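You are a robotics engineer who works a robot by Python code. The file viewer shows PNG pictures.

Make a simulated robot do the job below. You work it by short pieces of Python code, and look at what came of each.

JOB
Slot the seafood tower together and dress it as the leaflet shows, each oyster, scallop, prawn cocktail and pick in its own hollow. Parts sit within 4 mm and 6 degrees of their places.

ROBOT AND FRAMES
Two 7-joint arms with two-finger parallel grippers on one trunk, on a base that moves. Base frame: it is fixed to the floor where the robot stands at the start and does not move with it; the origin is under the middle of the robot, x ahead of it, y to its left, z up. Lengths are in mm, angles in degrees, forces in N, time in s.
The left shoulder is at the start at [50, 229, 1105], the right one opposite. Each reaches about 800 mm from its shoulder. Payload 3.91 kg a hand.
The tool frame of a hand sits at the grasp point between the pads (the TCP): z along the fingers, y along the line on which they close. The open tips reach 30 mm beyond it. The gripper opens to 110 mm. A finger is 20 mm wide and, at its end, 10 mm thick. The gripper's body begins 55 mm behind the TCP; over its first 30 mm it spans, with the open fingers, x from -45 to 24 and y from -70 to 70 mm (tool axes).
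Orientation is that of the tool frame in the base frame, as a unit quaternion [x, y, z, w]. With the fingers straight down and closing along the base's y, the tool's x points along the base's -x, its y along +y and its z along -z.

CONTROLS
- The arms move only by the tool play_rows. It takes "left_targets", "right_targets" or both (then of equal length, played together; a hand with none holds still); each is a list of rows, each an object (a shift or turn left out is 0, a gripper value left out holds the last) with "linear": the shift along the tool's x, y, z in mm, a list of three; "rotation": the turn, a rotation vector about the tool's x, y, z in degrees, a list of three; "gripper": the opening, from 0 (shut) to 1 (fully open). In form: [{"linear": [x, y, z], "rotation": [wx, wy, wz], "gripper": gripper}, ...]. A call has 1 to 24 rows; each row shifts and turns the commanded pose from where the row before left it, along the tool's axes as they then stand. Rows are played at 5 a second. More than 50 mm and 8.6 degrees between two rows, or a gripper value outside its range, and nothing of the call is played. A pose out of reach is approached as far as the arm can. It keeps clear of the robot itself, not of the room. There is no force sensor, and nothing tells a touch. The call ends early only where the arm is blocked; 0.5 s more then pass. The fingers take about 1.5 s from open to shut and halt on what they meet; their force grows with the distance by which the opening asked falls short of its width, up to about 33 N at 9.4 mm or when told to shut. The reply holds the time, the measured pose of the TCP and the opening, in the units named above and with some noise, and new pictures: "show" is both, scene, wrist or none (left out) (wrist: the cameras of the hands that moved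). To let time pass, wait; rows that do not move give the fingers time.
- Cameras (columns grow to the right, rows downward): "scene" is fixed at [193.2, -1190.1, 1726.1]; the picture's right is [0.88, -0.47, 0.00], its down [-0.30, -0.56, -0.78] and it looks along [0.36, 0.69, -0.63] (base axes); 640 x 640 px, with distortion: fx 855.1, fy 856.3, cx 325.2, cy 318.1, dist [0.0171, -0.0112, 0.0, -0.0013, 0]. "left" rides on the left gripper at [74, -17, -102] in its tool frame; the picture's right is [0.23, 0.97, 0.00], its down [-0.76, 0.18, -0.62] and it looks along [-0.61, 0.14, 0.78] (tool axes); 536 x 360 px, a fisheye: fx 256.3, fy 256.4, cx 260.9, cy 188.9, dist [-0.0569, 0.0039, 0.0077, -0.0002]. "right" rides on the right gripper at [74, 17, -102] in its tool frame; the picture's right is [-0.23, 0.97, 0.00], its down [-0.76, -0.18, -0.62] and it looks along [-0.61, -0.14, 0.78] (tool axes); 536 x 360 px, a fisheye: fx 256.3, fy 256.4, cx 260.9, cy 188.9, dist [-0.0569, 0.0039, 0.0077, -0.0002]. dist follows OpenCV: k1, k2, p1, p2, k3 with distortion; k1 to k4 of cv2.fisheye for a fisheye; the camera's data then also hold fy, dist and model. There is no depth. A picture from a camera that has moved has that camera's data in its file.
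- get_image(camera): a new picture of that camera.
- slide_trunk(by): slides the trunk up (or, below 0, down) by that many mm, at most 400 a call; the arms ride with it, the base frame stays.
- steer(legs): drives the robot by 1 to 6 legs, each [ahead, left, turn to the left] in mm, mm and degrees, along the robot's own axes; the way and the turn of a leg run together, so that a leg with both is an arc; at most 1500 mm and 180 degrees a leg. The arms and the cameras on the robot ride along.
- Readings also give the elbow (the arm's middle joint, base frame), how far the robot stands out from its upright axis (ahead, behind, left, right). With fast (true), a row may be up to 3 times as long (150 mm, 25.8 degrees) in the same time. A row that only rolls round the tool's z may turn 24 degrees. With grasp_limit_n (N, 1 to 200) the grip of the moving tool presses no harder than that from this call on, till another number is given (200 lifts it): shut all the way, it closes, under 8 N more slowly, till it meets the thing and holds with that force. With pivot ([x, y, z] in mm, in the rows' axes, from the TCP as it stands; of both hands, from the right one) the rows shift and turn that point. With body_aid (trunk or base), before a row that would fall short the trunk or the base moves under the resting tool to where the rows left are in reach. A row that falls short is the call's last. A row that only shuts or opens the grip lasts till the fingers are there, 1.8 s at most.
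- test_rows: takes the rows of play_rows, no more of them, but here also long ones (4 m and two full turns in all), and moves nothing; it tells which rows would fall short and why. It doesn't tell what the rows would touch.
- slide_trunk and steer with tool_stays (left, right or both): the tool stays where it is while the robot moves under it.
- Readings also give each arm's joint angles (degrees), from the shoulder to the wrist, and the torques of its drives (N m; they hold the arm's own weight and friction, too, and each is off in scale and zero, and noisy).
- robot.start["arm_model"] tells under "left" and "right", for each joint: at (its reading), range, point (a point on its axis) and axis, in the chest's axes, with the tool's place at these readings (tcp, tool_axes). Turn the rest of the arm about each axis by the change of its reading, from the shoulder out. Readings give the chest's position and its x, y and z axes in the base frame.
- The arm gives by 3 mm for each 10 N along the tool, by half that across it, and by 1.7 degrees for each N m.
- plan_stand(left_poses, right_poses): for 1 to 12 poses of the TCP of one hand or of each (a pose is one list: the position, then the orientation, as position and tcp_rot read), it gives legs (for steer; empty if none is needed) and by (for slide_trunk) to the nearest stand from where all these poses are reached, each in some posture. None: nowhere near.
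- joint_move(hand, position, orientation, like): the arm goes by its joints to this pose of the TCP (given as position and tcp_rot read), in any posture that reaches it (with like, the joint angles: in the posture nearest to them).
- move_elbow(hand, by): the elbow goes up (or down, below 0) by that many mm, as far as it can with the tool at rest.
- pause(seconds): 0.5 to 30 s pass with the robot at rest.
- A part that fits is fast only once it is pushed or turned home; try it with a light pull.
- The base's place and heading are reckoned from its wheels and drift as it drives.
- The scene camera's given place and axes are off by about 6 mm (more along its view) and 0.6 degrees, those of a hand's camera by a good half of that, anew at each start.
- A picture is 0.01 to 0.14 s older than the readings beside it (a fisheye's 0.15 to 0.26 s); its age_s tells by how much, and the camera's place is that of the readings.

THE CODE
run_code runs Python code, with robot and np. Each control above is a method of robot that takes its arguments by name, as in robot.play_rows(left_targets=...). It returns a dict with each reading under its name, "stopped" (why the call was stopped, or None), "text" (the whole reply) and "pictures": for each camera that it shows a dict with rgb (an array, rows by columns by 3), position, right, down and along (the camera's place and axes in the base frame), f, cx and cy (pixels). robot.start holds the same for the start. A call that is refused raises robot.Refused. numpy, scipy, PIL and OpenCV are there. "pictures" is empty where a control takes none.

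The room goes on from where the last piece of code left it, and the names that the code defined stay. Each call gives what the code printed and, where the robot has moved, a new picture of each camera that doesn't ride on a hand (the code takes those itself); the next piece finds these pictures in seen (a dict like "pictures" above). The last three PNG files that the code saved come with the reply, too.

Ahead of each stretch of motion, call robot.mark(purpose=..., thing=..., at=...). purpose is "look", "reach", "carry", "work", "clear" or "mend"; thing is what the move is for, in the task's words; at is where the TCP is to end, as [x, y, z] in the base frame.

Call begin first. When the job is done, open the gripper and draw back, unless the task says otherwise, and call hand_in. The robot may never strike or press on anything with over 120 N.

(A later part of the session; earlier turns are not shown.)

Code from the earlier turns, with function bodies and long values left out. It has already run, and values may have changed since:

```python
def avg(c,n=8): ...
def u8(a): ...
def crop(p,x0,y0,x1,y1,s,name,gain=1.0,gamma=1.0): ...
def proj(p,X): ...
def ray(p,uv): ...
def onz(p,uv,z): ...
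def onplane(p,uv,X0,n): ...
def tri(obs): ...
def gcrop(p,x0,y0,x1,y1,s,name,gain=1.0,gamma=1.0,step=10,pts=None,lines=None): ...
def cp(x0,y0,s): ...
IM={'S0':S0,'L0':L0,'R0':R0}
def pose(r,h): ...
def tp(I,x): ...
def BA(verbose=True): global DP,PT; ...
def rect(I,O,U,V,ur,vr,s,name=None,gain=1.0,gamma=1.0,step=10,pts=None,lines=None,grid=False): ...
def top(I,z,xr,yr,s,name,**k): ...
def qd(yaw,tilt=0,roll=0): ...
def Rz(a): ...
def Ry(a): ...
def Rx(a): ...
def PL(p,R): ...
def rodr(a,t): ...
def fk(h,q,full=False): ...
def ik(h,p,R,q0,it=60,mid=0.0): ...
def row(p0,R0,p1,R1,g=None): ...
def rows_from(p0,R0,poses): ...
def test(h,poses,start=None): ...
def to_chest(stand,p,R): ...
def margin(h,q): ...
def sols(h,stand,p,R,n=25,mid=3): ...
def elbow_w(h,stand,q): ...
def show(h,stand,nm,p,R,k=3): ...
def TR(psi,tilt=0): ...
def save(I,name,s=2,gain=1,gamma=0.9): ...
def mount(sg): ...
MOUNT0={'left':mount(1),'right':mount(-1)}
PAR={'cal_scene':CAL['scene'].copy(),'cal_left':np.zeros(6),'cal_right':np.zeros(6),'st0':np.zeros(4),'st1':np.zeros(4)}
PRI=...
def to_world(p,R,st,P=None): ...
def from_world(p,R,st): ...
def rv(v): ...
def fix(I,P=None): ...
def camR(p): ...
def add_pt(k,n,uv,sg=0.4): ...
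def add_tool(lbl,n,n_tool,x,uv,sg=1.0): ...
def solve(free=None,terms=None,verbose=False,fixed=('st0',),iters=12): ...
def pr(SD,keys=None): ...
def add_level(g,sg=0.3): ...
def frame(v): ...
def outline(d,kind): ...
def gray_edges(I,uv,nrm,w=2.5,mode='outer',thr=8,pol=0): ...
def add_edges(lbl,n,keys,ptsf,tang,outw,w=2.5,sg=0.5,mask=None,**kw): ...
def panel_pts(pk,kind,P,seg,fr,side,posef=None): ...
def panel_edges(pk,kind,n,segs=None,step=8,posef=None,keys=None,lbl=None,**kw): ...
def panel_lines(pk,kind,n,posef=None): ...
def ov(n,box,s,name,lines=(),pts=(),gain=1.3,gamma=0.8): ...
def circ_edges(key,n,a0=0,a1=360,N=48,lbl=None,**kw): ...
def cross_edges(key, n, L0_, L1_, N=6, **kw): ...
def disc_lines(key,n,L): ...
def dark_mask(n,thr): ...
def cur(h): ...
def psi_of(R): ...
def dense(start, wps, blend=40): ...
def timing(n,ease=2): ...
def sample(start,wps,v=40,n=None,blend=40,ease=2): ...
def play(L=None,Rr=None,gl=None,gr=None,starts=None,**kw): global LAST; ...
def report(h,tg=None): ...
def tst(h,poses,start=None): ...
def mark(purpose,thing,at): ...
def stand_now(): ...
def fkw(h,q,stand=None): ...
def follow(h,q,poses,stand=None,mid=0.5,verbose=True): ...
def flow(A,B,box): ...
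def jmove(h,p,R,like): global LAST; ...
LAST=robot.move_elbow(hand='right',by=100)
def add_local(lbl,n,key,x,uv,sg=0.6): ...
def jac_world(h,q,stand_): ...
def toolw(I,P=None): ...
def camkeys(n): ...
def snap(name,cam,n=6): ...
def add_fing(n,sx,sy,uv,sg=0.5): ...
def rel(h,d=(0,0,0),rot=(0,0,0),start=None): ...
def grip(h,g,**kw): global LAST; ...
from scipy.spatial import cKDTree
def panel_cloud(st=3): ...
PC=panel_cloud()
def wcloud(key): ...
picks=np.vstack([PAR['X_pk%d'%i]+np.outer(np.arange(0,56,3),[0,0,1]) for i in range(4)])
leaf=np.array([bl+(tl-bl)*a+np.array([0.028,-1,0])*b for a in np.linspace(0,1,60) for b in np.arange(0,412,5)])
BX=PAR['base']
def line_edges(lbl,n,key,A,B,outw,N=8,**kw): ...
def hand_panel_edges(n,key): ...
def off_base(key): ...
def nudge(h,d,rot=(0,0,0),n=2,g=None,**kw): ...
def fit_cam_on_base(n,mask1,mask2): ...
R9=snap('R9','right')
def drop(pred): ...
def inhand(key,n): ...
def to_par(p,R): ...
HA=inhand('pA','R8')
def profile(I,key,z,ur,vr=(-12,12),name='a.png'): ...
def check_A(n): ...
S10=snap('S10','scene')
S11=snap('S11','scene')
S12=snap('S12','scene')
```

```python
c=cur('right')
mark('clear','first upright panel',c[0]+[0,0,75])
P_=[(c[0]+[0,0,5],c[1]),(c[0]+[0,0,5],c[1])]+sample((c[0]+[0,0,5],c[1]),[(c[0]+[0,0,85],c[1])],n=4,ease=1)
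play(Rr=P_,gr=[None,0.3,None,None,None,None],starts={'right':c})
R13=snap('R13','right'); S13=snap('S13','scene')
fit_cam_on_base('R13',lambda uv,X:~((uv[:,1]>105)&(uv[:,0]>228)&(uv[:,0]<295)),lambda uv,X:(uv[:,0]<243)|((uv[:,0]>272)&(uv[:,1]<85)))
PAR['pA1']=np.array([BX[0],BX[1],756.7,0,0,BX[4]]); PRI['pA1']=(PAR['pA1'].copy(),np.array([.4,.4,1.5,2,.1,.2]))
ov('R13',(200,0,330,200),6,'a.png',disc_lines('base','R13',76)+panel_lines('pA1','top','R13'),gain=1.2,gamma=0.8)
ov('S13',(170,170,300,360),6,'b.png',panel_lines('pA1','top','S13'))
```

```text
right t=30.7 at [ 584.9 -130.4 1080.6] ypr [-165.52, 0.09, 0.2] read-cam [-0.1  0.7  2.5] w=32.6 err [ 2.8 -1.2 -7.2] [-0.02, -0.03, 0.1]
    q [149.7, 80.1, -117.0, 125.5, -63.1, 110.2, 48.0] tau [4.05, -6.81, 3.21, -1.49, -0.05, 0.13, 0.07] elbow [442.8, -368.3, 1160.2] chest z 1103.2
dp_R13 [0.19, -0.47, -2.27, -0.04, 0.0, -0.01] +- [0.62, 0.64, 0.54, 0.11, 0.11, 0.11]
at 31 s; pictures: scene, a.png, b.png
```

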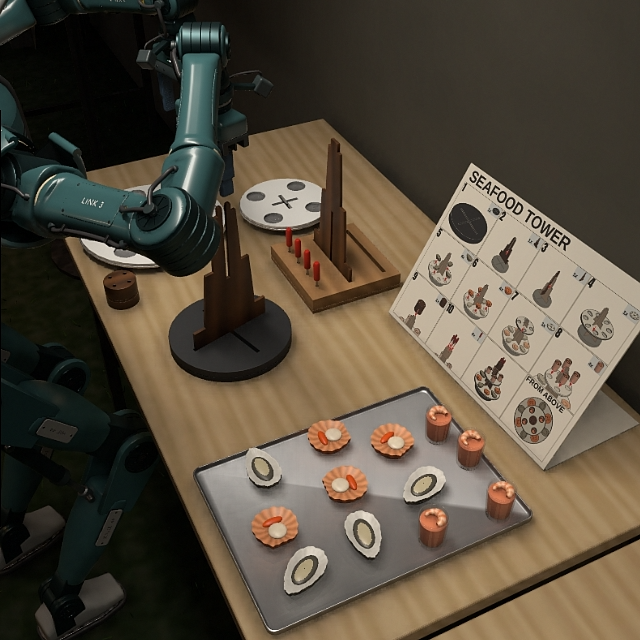

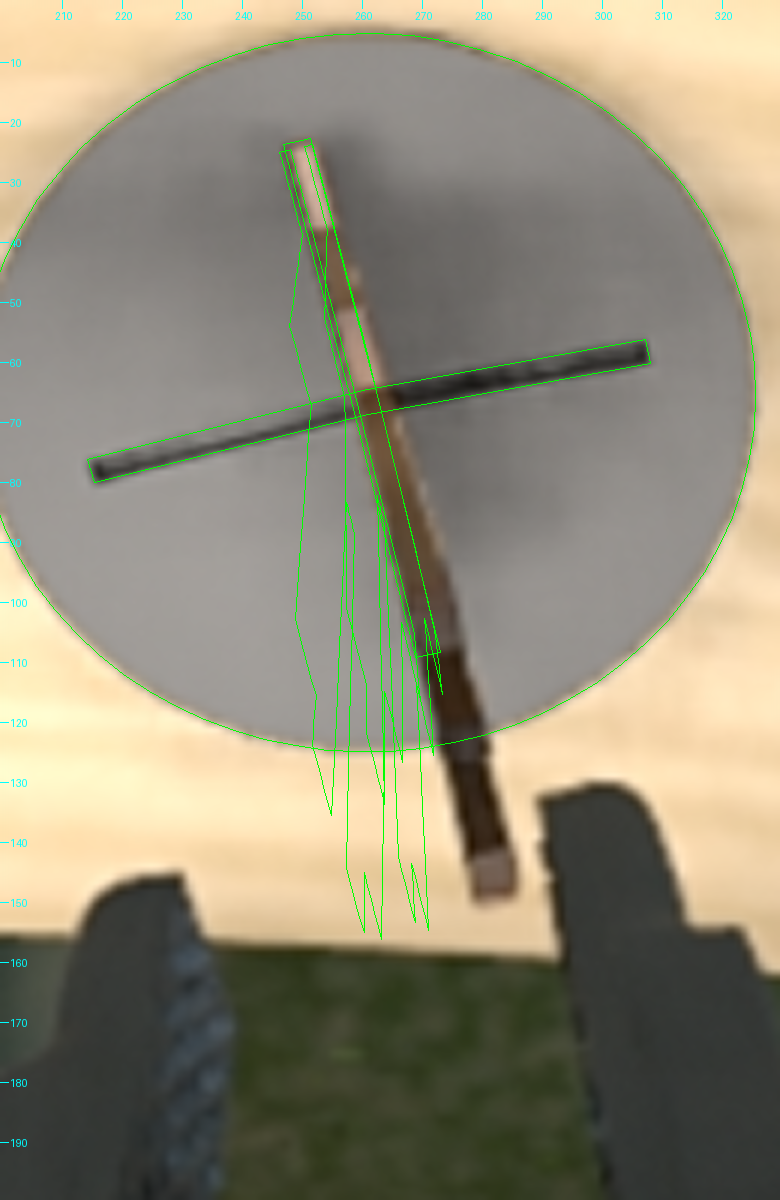

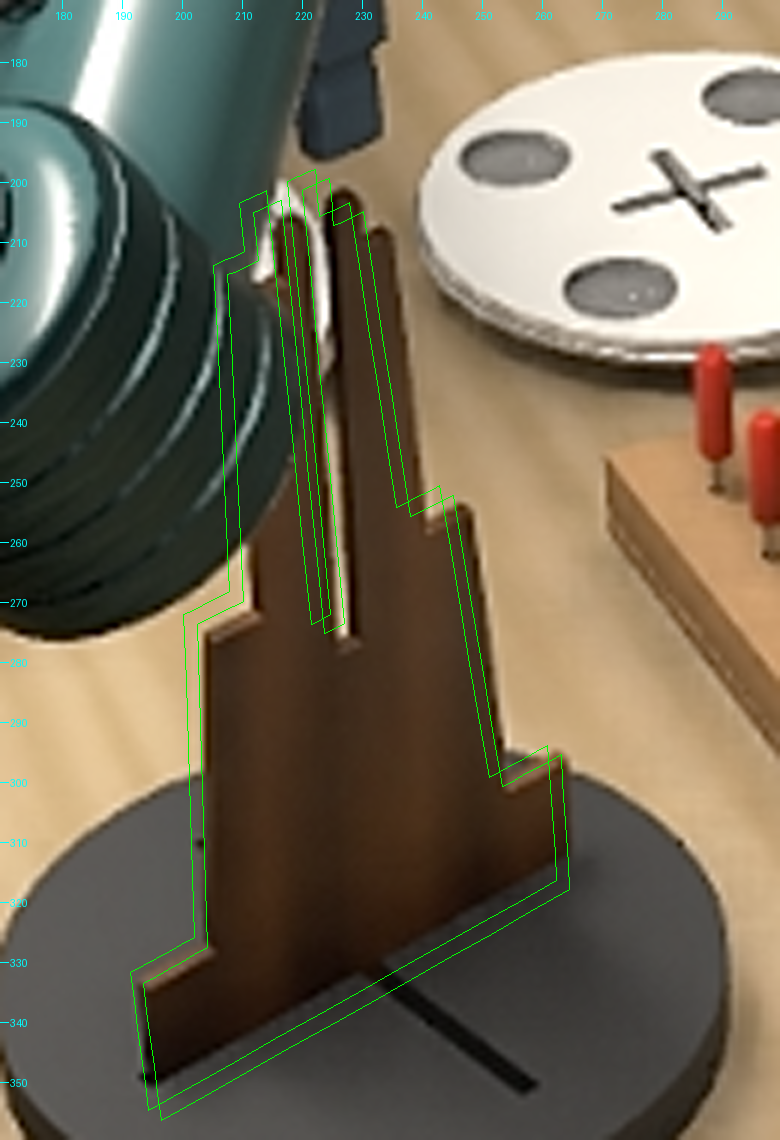

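```python
a13=cp(200,0,6)
PAR['pA1'][3]=3
add_local('a','R13','pA1',(63.2,0,50.6),a13(307,186),0.3); add_local('b','R13','pA1',(35.7,0,157),a13(357,346),0.3); add_local('c','R13','pA1',(-8,0,270.4),a13(493,873),0.3)
SD=solve(free=['pA1'])
for rep in range(2):
    panel_edges('pA1','top','S13',segs=[1,2,3,4,5,6,7,17,18,19,20],w=2,thr=4,step=6,mask=lambda uv,X:X[:,2]>775)
    SD=solve(free=['pA1'],verbose=rep)
pr(SD); a_,A_=frame(PAR['pA1']); print('top',a_+A_@[0,0,270.4])
pf,Rf=frame(PAR['pF'])
# tool in the panel's frame: fingers along +x, tilted 25 deg down, camera on top
t_=np.radians(65); zt=np.array([np.sin(t_),0,-np.cos(t_)]); xt=np.array([np.cos(t_),0,np.sin(t_)]); RG=np.array([xt,np.cross(zt,xt),zt]).T
pG=np.array([-38.5,0,135.])
G2=(pf+Rf@pG,Rf@RG); print(G2[0],G2[1].round(2))
PRE2=(G2[0]-G2[1][:,2]*62,G2[1])
def tower_pose(u,n,h):
    Rb=Rz(BX[4]+90); return (np.array([BX[0],BX[1],h])+Rb@(pG+[u,n,0]),Rb@RG)
c=cur('right')
W2=[((690,-165,1085),TR(-140,-22)),((800,-170,985),TR(-100,-58)),PRE2,G2,(G2[0]+[0,0,100],G2[1]),((730,-190,1140),TR(-84,-65)),tower_pose(0,0,1045),tower_pose(0,0,900),tower_pose(0,0,756)]
print(tst('right',W2)); follow('right',np.array(LAST['right_joint angles']),W2,mid=0.5)
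# left as observer
def cam_pose(h,C,psi,tilt):
    R=TR(psi,tilt); return (np.array(C,float)-R@MOUNT0[h][0],R)
LO=cam_pose('left',(432,50,1195),-50,27); print(LO[0]); print(tst('left',[LO])); follow('left',np.array(LAST['left_joint angles']),[LO],mid=0.5)
```

```text
big ('loc', 'a', 'R13') [3.2 0.3]
  big ('loc', 'b', 'R13') [1.3 2.2]
pA1 [583.97, -129.19, 756.36, 2.68, -0.05, 14.46] +- [0.17, 0.3, 0.34, 0.08, 0.06, 0.14]
top [ 586.9 -141.5 1026.5]
[831.9 -81.  888.2] [[ 0.   1.   0. ]
 [ 0.4 -0.   0.9]
 [ 0.9 -0.  -0.4]]
every row is in reach
[ 690 -165 1085] [ 146.   87. -117.  112.  -77.   94.    2.] m 21 elb [ 424. -377. 1126.] 
[ 800 -170  985] [ 121.   76. -133.   73.  -20.   69.  -90.] m 14 elb [ 477. -352. 1137.] 
[ 830. -137.  915.] [  97.   61. -130.   54.    2.   77. -109.] m 17 elb [ 548. -297. 1111.] 
[832. -81. 888.] [  94.   57. -128.   59.    4.   68. -110.] m 19 elb [ 560. -284. 1104.] 
[832. -81. 988.] [ 110.   61. -130.   66.   -3.   70.  -97.] m 17 elb [ 540. -301. 1146.] 
[ 730 -190 1140] [ 140.   78. -130.   70.  -19.   97.  -80.] m 17 elb [ 454. -361. 1155.] 
[ 593. -167. 1180.] [ 157.   97. -121.   98.  -24.  103.  -55.] m 12 elb [ 400. -385. 1080.] 
[ 593. -167. 1035.] [ 150.  112. -130.  106.  -37.  100.  -71.] m 15 elb [ 357. -379. 1010.] 
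[ 593. -167.  891.] [ 132.  108. -145.  100.  -39.   85. -100.] m 2 elb [ 347. -387. 1035.] 
[ 517.4  -24.9 1137.7]
every row is in reach
[ 517.  -25. 1138.] [ 115.  -14.  -69.   91.  -85.   84. -133.] m 9 elb [ 485.  332. 1236.]
at 31 s; pictures: scene
```

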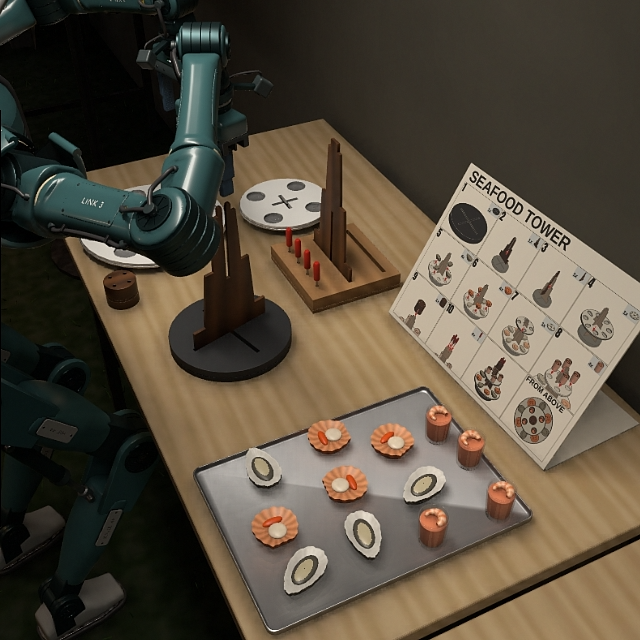

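```python
def box(x,y,z,st=7):
    g=[np.linspace(a,b,max(2,int((b-a)/st)+2)) for a,b in (x,y,z)]; G=np.stack(np.meshgrid(*g,indexing='ij'),-1).reshape(-1,3)
    e=np.zeros(len(G),bool)
    for i,(a,b) in enumerate((x,y,z)): e|=np.isclose(G[:,i],a)|np.isclose(G[:,i],b)
    return G[e]
def hand_parts(h,w):
    sg=-1 if h=='left' else 1
    f=np.vstack([box((-10,10),(w/2,w/2+10),(8,30),4),box((-10,10),(w/2,w/2+min(18,70-w/2)),(-55,8),5)]); f=np.vstack([f,f*[1,-1,1]])
    an=np.radians(np.arange(0,360,15)); cyl=np.array([[44*np.cos(a),44*np.sin(a),z] for a in an for z in np.arange(-235,-120,10)])
    return {'fing':f,'body':np.vstack([box((-24,24),(-70,70),(-85,-55)),box((-47,-24),(-22,22),(-115,-55)),box((-28,28),(-66,66),(-125,-85)),cyl]),'cam':np.vstack([box((62,100),(sg*19-20,sg*19+20),(-135,-92)),box((28,70),(sg*10-12,sg*10+12),(-140,-120))])}
def clear(h,poses,w,obs,q0=None,load=None,mid=0.5,quiet=False):
    HP=hand_parts(h,w); 
    if load is not None: HP['load']=load
    T={k:cKDTree(v) for k,v in obs.items()}; best={}
    qs=follow(h,np.array(LAST[h+'_joint angles']) if q0 is None else q0,poses,mid=mid,verbose=False); sd=stand_now(); zmin=1e9
    for i,(ps,q) in enumerate(zip(poses,qs)):
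        parts={k:(ps[0]+v@ps[1].T,0) for k,v in HP.items()}; P=fkw(h,q,sd)[2]
        parts['fore']=(np.linspace(P[3],P[5],25),45); parts['elbow']=(P[3][None],65); parts['upper']=(np.linspace(P[1],P[3],25),52)
        for k,(X,r) in parts.items():
            if k!='load': zmin=min(zmin,X[:,2].min()-r)
            for o,t in T.items():
                d=t.query(X,distance_upper_bound=150)[0].min()-r
                if d<best.get((k,o),(60,))[0]: best[(k,o)]=(round(d),i)
    if not quiet: print(h,'clearances',best,'lowest z',round(zmin),'min joint margin',round(min(margin(h,q) for q in qs)),'end q',qs[-1].round(0))
    return qs,best
rack=box((745,925),(-140,52),(770,779),6)
OB={'p1':wcloud('pA1'),'p2':wcloud('pF'),'picks':picks,'leaf':leaf,'rack':rack}
c=cur('right'); P_=sample(c,W2[:3],v=40,blend=60); print(len(P_))
clear('right',P_+sample(PRE2,[G2],n=4),30,OB); print(tst('right',P_))
```

```text
15
right clearances {('fing', 'p1'): (26, 0), ('fing', 'p2'): (15, 16), ('body', 'leaf'): (48, 15), ('fing', 'picks'): (51, 18), ('body', 'p2'): (41, 18), ('cam', 'p2'): (57, 18)} lowest z 866 min joint margin 5 end q [  90.   59. -120.   59.   -2.   68. -107.]
every row is in reach
at 31 s; pictures: scene
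```

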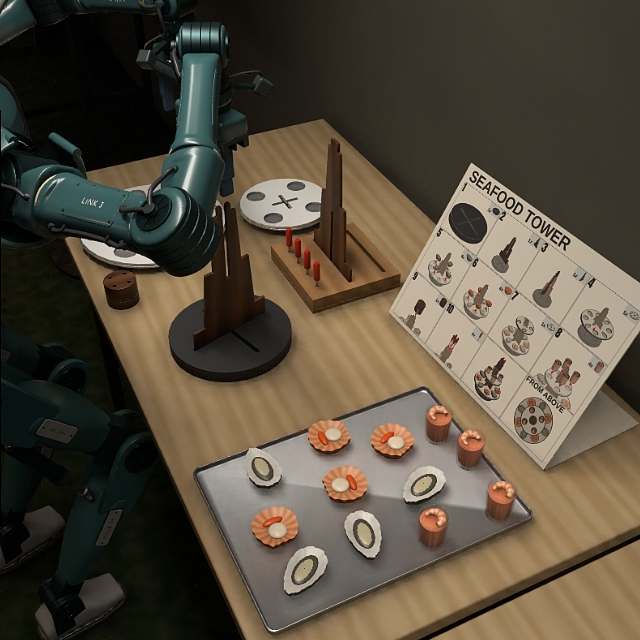

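```python
mark('reach','upright panel with the slot at its foot',G2[0])
play(Rr=P_,gr=0.28,starts={'right':c})
R14=snap('R14','right'); S14=snap('S14','scene')
ov('R14',(150,0,400,260),4,'a.png',panel_lines('pF','bot','R14'),gain=1.2,gamma=0.8)
ov('S14',(280,110,420,300),6,'b.png',panel_lines('pF','bot','S14'))
```

```text
right t=34.1 at [ 827.9 -136.6  912.5] ypr [-96.62, 65.12, -4.32] read-cam [-0.5  1.6  1.8] w=31.0 err [-2.3  0.5 -2. ] [0.29, 0.18, -0.24]
    q [93.4, 63.0, -120.7, 56.0, -3.9, 76.4, -105.7] tau [9.25, -1.62, 3.32, -0.81, 1.04, 0.28, 0.13] elbow [543.8, -307.3, 1097.9] chest z 1100.2
at 34 s; pictures: scene, a.png, b.png
```

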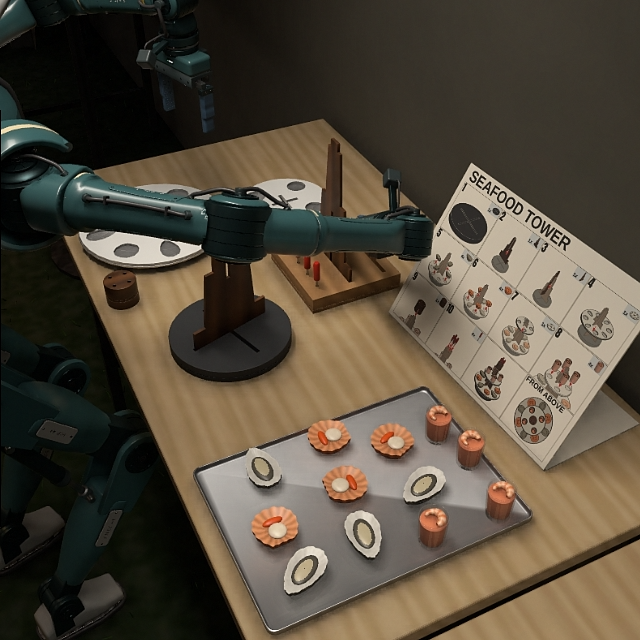

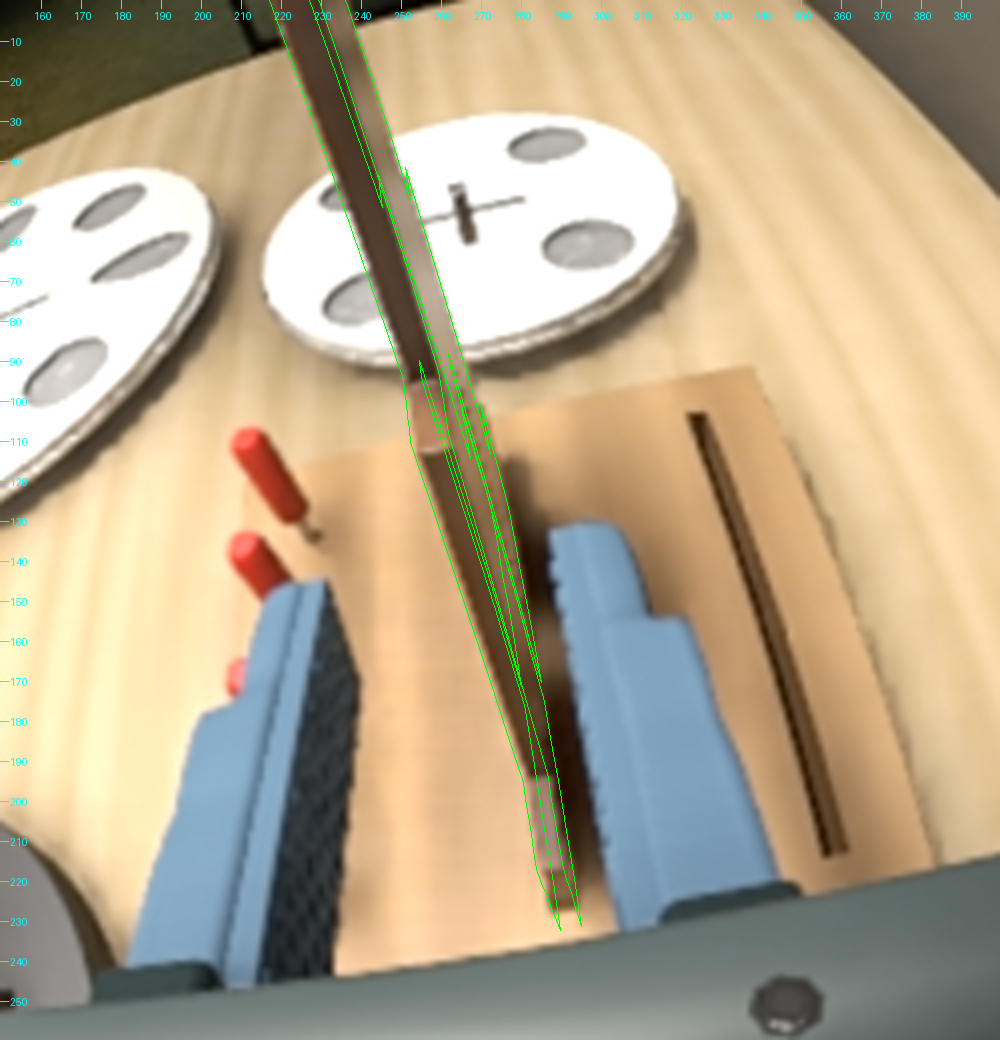

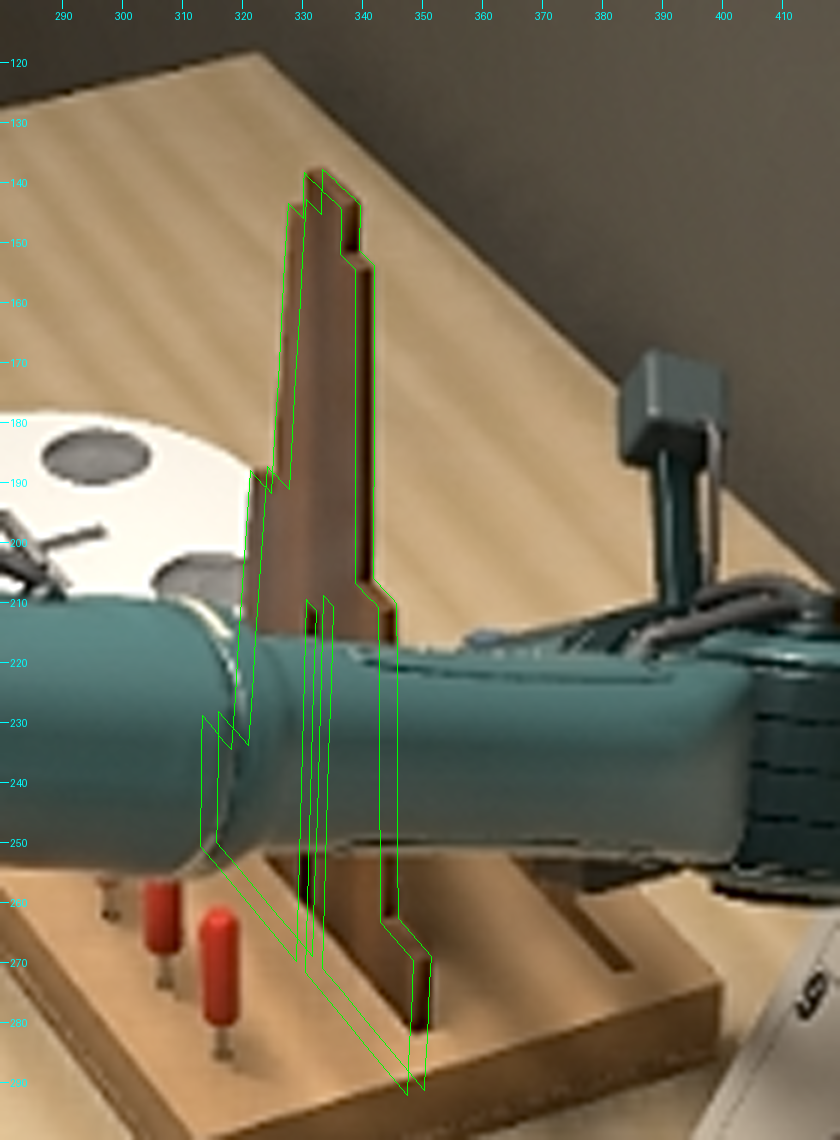

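```python
a14=cp(150,0,4); camkeys('R14'); PRI['dp_R14']=(np.zeros(6),np.array([1.5,1.5,1.5,.12,.12,.12]))
add_local('a','R14','pF',(-35.7,0,157),a14(429,416),0.4); add_local('b','R14','pF',(-63.2,0,50.6),a14(546,823),0.4); add_pt('pk3','R14',a14(314,537),0.6); add_pt('sp_c','R14',a14(463,211),0.5)
for rep in range(2):
    circ_edges('smlp','R14',10,120,20,pol=-1,mode='max',mask=lambda uv,X:uv[:,0]>255); circ_edges('bigp','R14',0,70,12,pol=-1,mode='max')
    line_edges('e1','R14','pF',(-27.5,3,168),(-24,3,220),(0,1,0),8,w=2,mode='max',sg=0.4); line_edges('e2','R14','pF',(-44,3,150),(-51,3,60),(0,1,0),8,w=2,mode='max',sg=0.4)
    SD=solve(free=['dp_R14'],verbose=rep)
pr(SD)
def goto_seen(h,n,target):
    # target in world, corrected by the pose seen in picture n
    pv,Rv=toolw(IM[n]); pc,Rc=to_world(*IM[n]['tool'],IM[n]['stand'])
    return (target[0]+(pc-pv),Rc@Rv.T@target[1])
tg=goto_seen('right','R14',G2); c=cur('right'); print(c[1].T@(tg[0]-c[0]))
mid_=(tg[0]-tg[1][:,2]*40,tg[1])
P_=sample(c,[mid_,tg],n=5,blend=10,ease=1)
r=play(Rr=P_,gr=np.linspace(0.28,0.2,5),starts={'right':c})
R15=snap('R15','right',3)
if not r['stopped']: grip('right',0.0)
R16=snap('R16','right'); S16=snap('S16','scene')
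ov('R15',(150,0,400,260),3,'a.png',panel_lines('pF','bot','R15'),gain=1.2,gamma=0.8)
ov('R16',(150,0,400,260),4,'b.png',panel_lines('pF','bot','R16'),gain=1.2,gamma=0.8)
gcrop(R14,130,20,330,140,7,'c.png',1,1.2)
```

```text
big ('loc', 'a', 'R14') [ 0.7 -3.5]
dp_R14 [-0.52, -0.07, 1.54, -0.1, 0.12, -0.07] +- [0.11, 0.47, 0.67, 0.07, 0.06, 0.05]
[ 1.3  2.2 61.6]
right t=35.6 at [831.6 -82.4 887. ] ypr [-94.46, 64.92, -2.74] read-cam [-1.5  1.8  1.3] w=21.5 err [-0.5 -2.2 -0.7] [-0.14, -0.23, 0.16]
    q [89.7, 59.3, -118.5, 60.0, -3.3, 68.4, -106.9] tau [9.49, -1.26, 3.61, -0.47, 1.1, 0.25, 0.09] elbow [554.2, -293.3, 1091.4] chest z 1100.2
right t=36.3 at [831.4 -82.4 887. ] ypr [-94.78, 64.92, -3.03] read-cam [-1.5  1.9  1.2] w=5.5
    q [89.7, 59.3, -118.5, 60.1, -3.3, 68.4, -106.7] tau [9.92, -1.14, 3.65, -0.79, 1.12, 0.18, 0.05] elbow [554.2, -293.3, 1091.4] chest z 1100.2
at 36 s; pictures: scene, a.png, b.png, c.png
```

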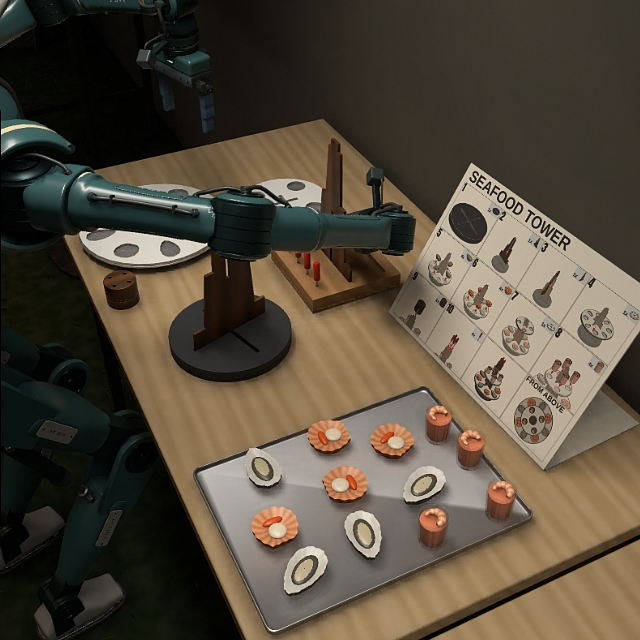

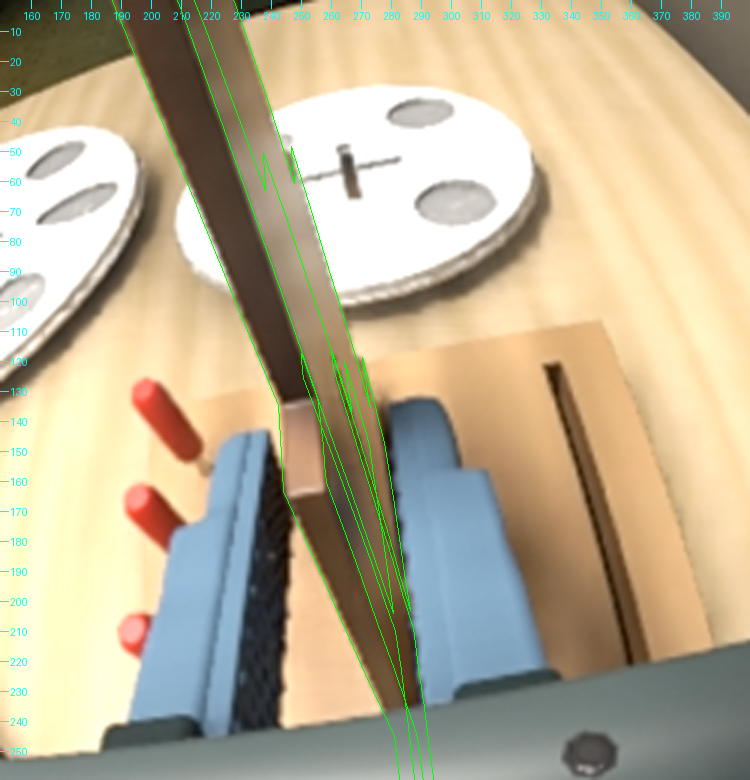

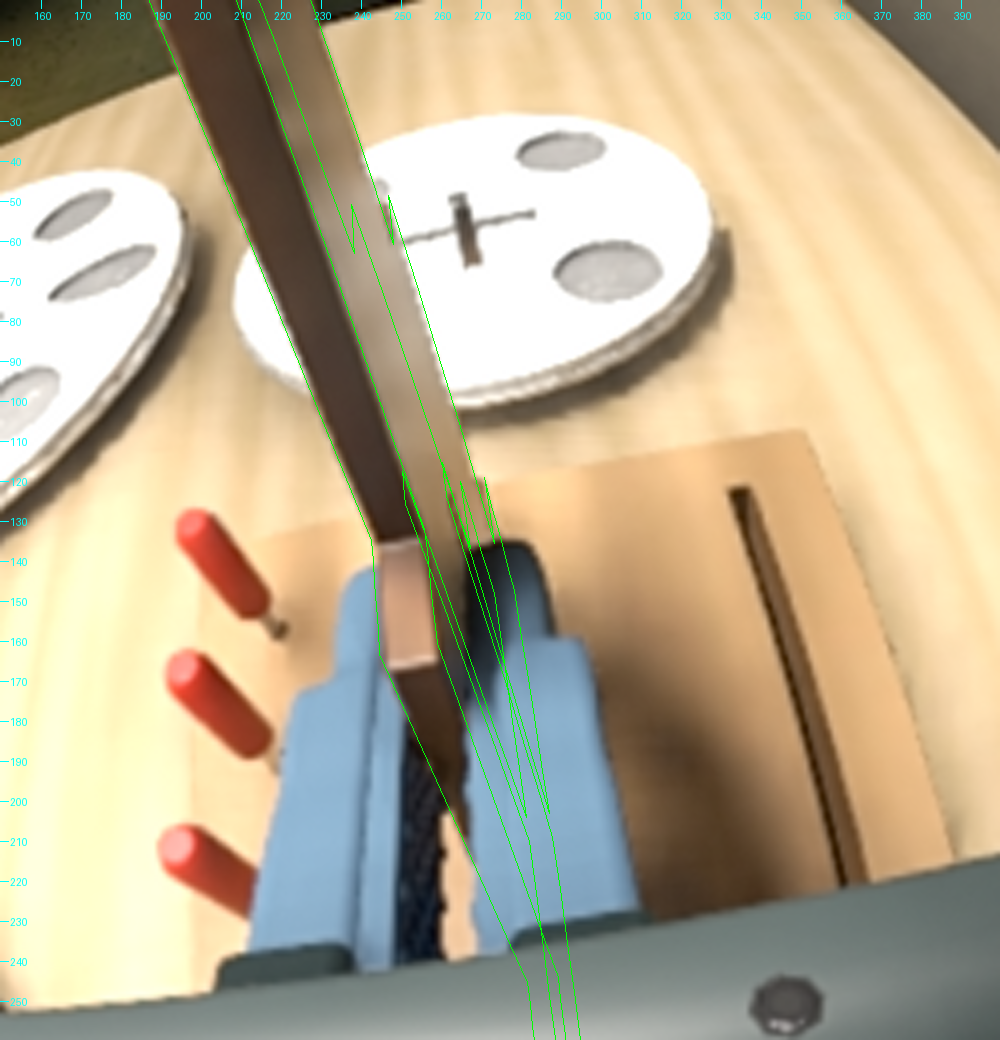

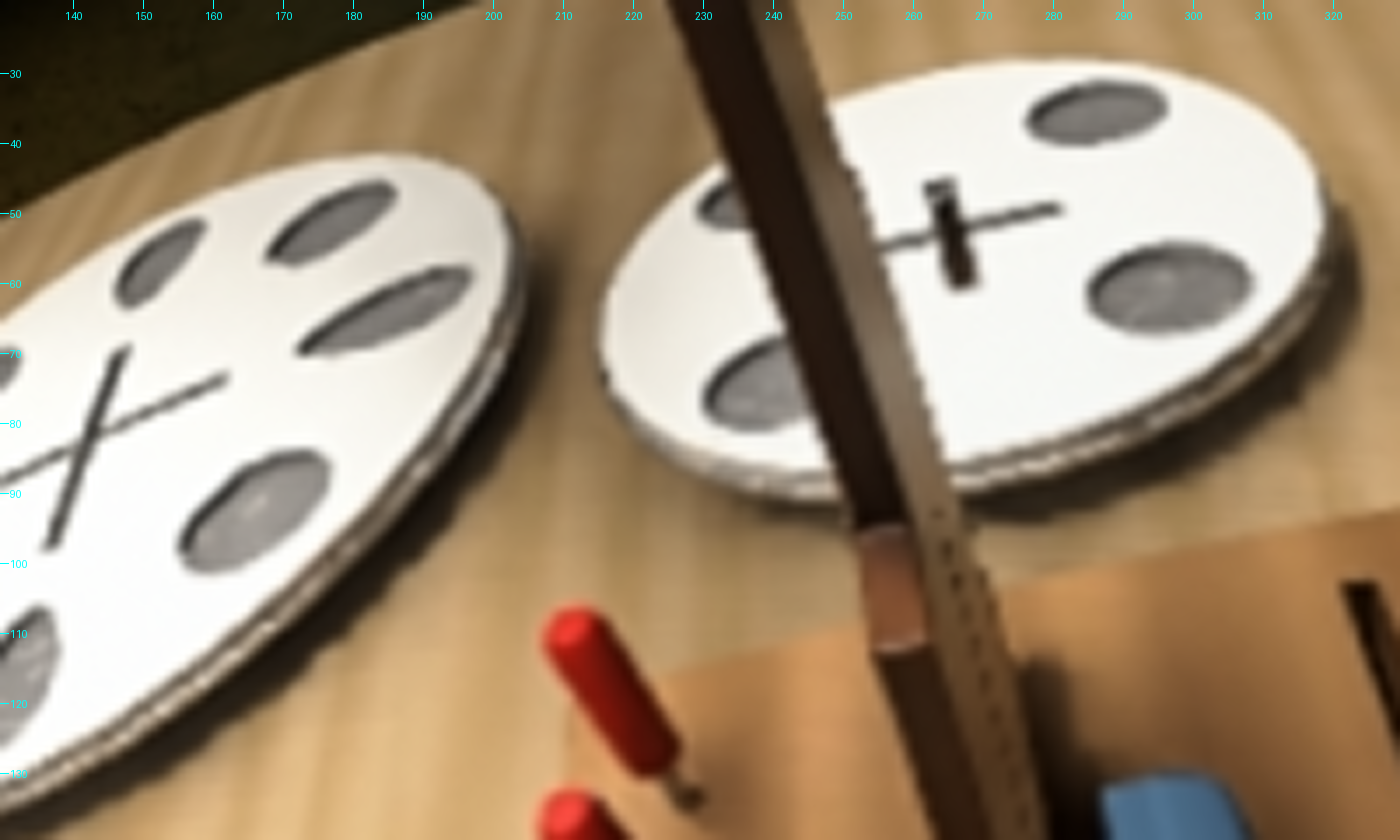

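```python
c=cur('right'); cl=cur('left')
up=Rf[:,2]
HB=(RG.T@(-pG),RG.T)   # panel in tool
T1=tower_pose(-12.5,0,1047)
Wc=[(c[0]+up*100,c[1]),((745,-165,1150),TR(-82,-65)),(T1[0]+[50,0,12],T1[1]),T1]
P_=sample(c,Wc,n=22,blend=50,ease=3)
print([np.linalg.norm(P_[i+1][0]-P_[i][0]).round() for i in range(len(P_)-1)], P_[2][0]-c[0])
load=HB[0]+PC@HB[1].T
OB={'p1':wcloud('pA1'),'picks':picks,'leaf':leaf}
qs,_=clear('right',P_,6,OB,load=load); print(tst('right',P_))
PLf=sample(cl,[((560,110,1130),TR(-20,15)),LO],n=22,blend=60,ease=3)
end=T1[0]+load@T1[1].T
endh=np.vstack([T1[0]+v@T1[1].T for v in hand_parts('right',6).values()])
clear('left',PLf,110,{'p1':wcloud('pA1'),'p2end':np.vstack([end,end-[0,0,100]]),'rhand':endh}); print(tst('left',PLf))
```

```text
[np.float64(12.0), np.float64(18.0), np.float64(25.0), np.float64(24.0), np.float64(23.0), np.float64(24.0), np.float64(24.0), np.float64(24.0), np.float64(24.0), np.float64(24.0), np.float64(24.0), np.float64(24.0), np.float64(23.0), np.float64(23.0), np.float64(24.0), np.float64(24.0), np.float64(24.0), np.float64(23.0), np.float64(18.0), np.float64(12.0), np.float64(6.0)] [ 1.   0.  36.8]
right clearances {('body', 'leaf'): (52, 0), ('load', 'picks'): (59, 0), ('load', 'p1'): (21, 21)} lowest z 871 min joint margin 11 end q [134.  95. -99.  95. -22. 104. -58.]
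every row is in reach
left clearances {} lowest z 1009 min joint margin 10 end q [ 119.  -13.  -72.   91.  -81.   81. -134.]
every row is in reach
at 36 s; pictures: scene
```

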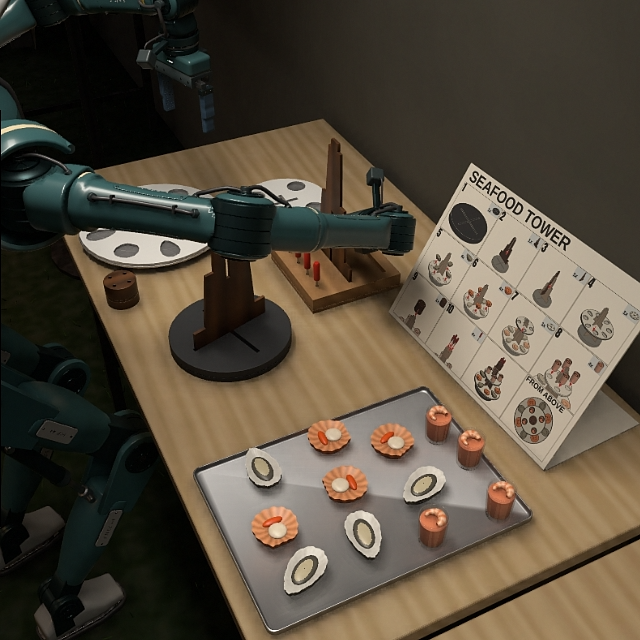

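```python
mark('carry','upright panel with the slot at its foot',tower_pose(0,0,756)[0])
play(L=PLf,Rr=P_,starts={'right':c,'left':cl})
R17=snap('R17','right'); L17=snap('L17','left'); S17=snap('S17','scene')
p,R=toolw(R17); PAR['pC']=to_par(p+R@HB[0],R@HB[1]); print(PAR['pC'])
ov('L17',(130,0,400,260),4,'a.png',panel_lines('pC','bot','L17')+panel_lines('pA1','top','L17')+disc_lines('base','L17',76),gain=1.2,gamma=0.8)
save(R17,'b.png',2)
```

```text
left t=41.1 at [ 517.2  -25.4 1138.6] ypr [-49.82, -27.08, -0.01] read-cam [-0.6 -0.7 -2.1] w=109.9 err [-0.2 -0.5  0.9] [-0.06, -0.05, 0.17]
    q [115.4, -14.7, -68.7, 90.7, -84.7, 84.6, -132.7] tau [10.03, 4.78, 6.91, -2.21, -0.47, -0.19, -0.02] elbow [484.2, 326.3, 1232.9] chest z 1098.8
right t=41.1 at [ 596.3 -178.6 1183.7] ypr [-76.1, 64.99, -0.16] read-cam [0.5 1.2 0.5] w=5.5 err [0.3 0.  1.7] [-0.03, 0.06, -0.27]
    q [141.1, 95.2, -105.0, 95.2, -22.2, 103.8, -56.3] tau [3.42, -7.68, 3.55, 0.04, 1.23, -0.67, 0.07] elbow [397.7, -387.2, 1088.7] chest z 1098.8
[ 587.2 -140.9 1048.7    0.2   -0.2  103.8]
at 41 s; pictures: scene, a.png, b.png
```

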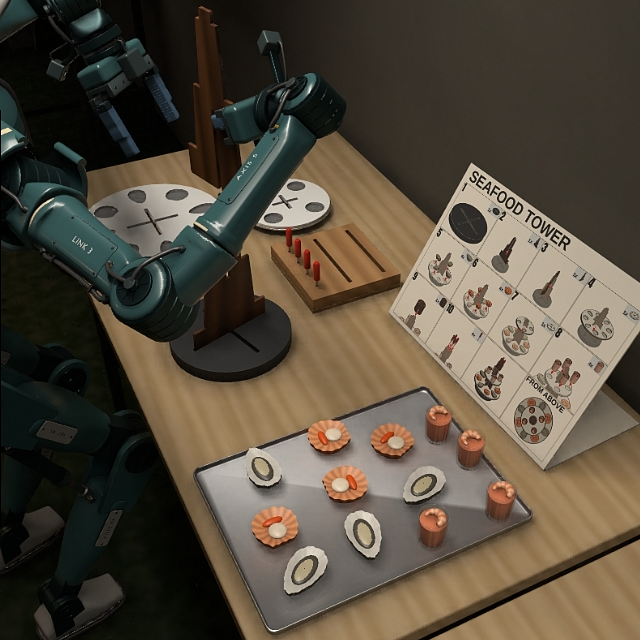

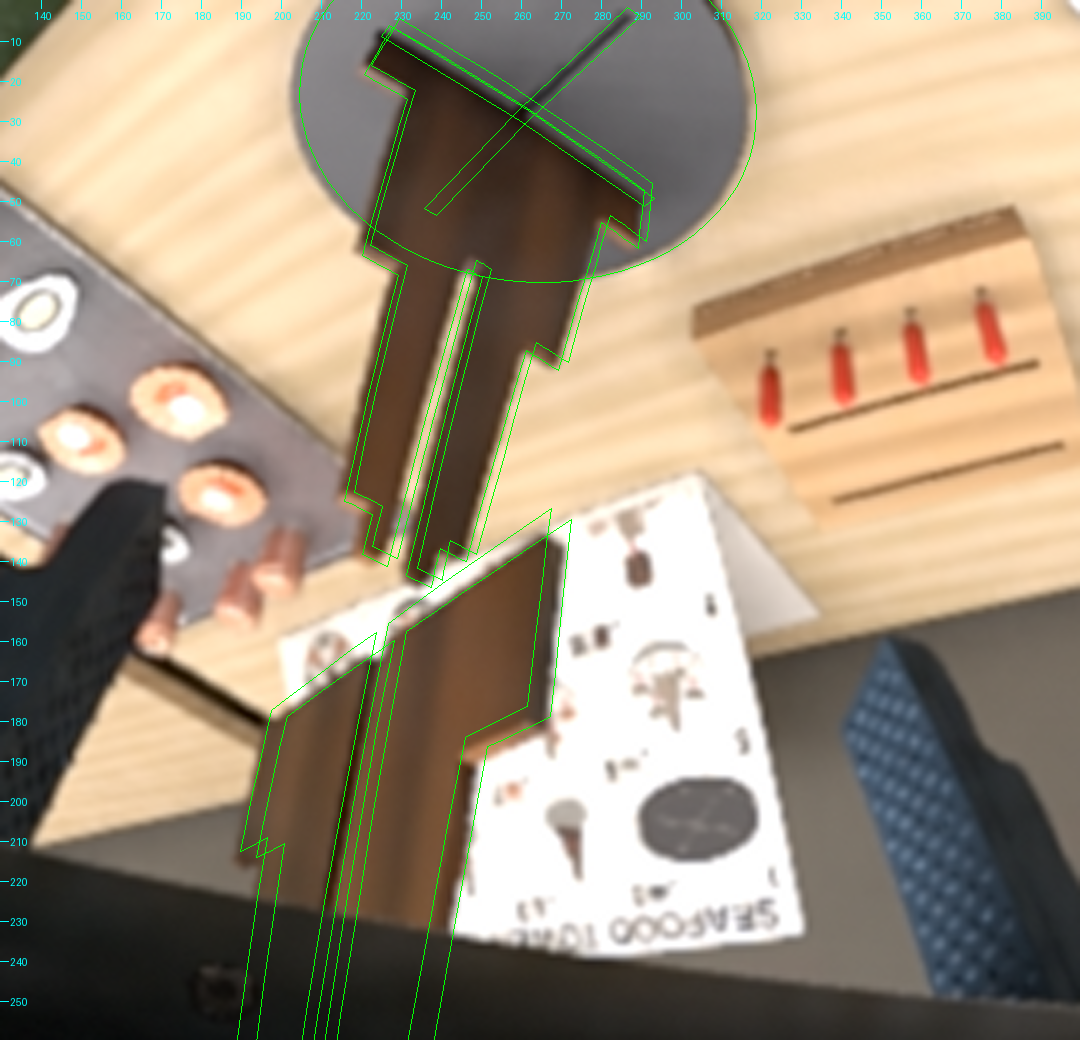

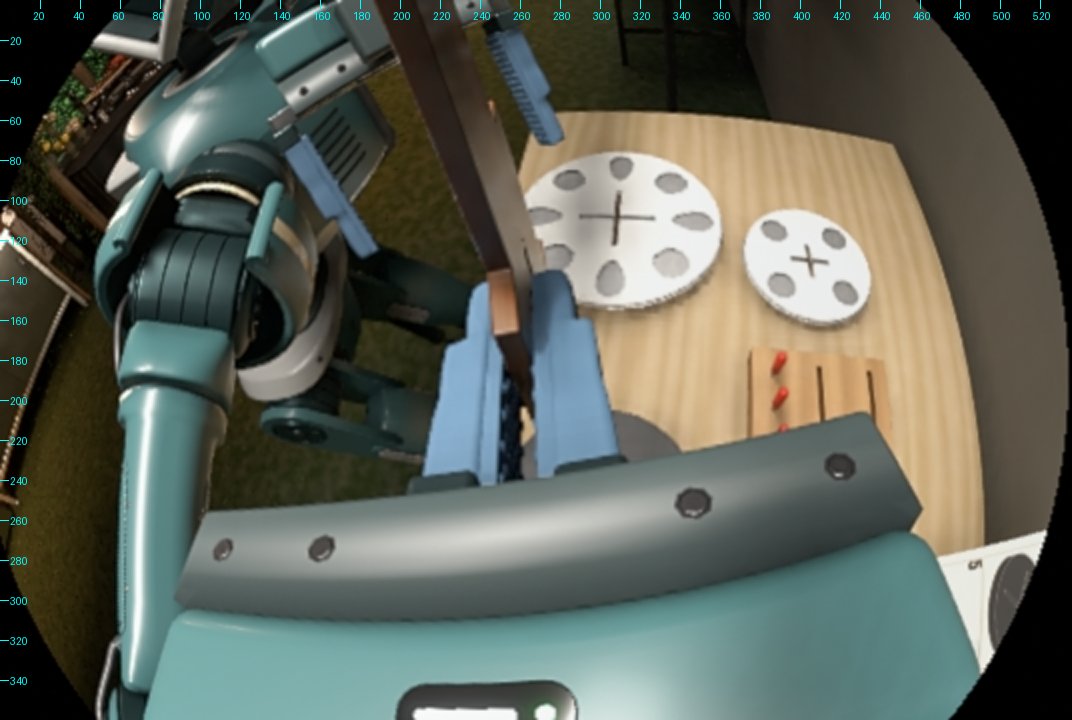

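```python
a17=cp(130,0,4); camkeys('L17'); PRI['dp_L17']=(np.zeros(6),np.array([1.5,1.5,1.5,.15,.15,.15]))
for k,uv in {'rack_b-':a17(693,305),'rack_t-':a17(690,337),'rack_b+':a17(1016,207),'rack_t+':a17(1030,237),'pk0':a17(771,356),'pk1':a17(841,332),'pk2':a17(911,312),'pk3':a17(982,292)}.items(): add_pt(k,'L17',uv,0.6)
for rep in range(3):
    circ_edges('base','L17',pol=1,mode='max',w=3,mask=lambda uv,X:~((uv[:,1]>50)&(uv[:,0]>214)&(uv[:,0]<280)))
    cross_edges('base','L17',20,68,pol=1,mode='max',w=2,thr=3,sg=0.7,mask=lambda uv,X:(uv[:,0]>265)&(uv[:,1]<24))
    panel_edges('pA1','top','L17',segs=[1,2,3,4,5,6,7,9,12,14,15,16,17,18,19,20],w=2.5 if rep==0 else 1.5,thr=4,step=7,mask=lambda uv,X:X[:,2]>778)
    SD=solve(free=['dp_L17'] if rep==0 else ['dp_L17','pA1'],verbose=rep==2)
pr(SD)
PRI['pC']=(PAR['pC'].copy(),np.array([3,3,3,.5,.5,.4]))
add_local('a','L17','pC',(74.1,0,50.6),a17(541,730),0.7)
SD=solve(free=['pC'])
for rep in range(3):
    panel_edges('pC','bot','L17',segs=[2,3,4,5,18,19],w=3.5 if rep==0 else 1.5,thr=4,step=6,mask=lambda uv,X:uv[:,1]<226)
    panel_edges('pC','bot','S17',segs=[2,3,4,5,6,7,8,9,10,11,12,13,14,15],w=3 if rep==0 else 1.5,thr=3,step=7,mask=lambda uv,X:(uv[:,0]<219)|(uv[:,1]<97))
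    drop(lambda l:l==('loc','a','L17'))
    SD=solve(free=['pC'],verbose=rep==2)
pr(SD)
def joint_off(kc='pC',ka='pA1'):
    a,A=frame(PAR[ka]); c_,C=frame(PAR[kc]); topA=a+A@[0,0,270.4]
    o=C.T@(topA-c_); print('top of first panel in frame of second (u,n,h):',o.round(2).tolist(),'rel yaw',round(PAR[kc][5]-PAR[ka][5]-90,2)); return o
joint_off()
ov('L17',(180,90,290,235),8,'a.png',panel_lines('pC','bot','L17')+panel_lines('pA1','top','L17'),gain=1.2,gamma=0.8)
gcrop(L17,180,90,290,235,8,'b.png',1.5,0.8)
ov('S17',(170,0,260,210),5,'c.png',panel_lines('pC','bot','S17'),gain=1.6)
```

```text
big ('loc', 'a', 'R13') [3.5 0.1]
  big ('loc', 'c', 'R13') [-0.8 -4. ]
dp_L17 [1.16, 1.92, -0.42, 0.14, 0.0, 0.36] +- [0.53, 0.65, 0.56, 0.09, 0.08, 0.11]
pA1 [583.93, -129.02, 755.33, 2.72, -0.04, 14.26] +- [0.15, 0.24, 0.32, 0.07, 0.06, 0.13]
pC [589.09, -139.39, 1052.85, -0.22, -0.27, 103.95] +- [0.17, 0.23, 0.2, 0.09, 0.14, 0.1]
top of first panel in frame of second (u,n,h): [-1.65, 2.73, -27.41] rel yaw -0.31
at 41 s; pictures: a.png, b.png, c.png
```

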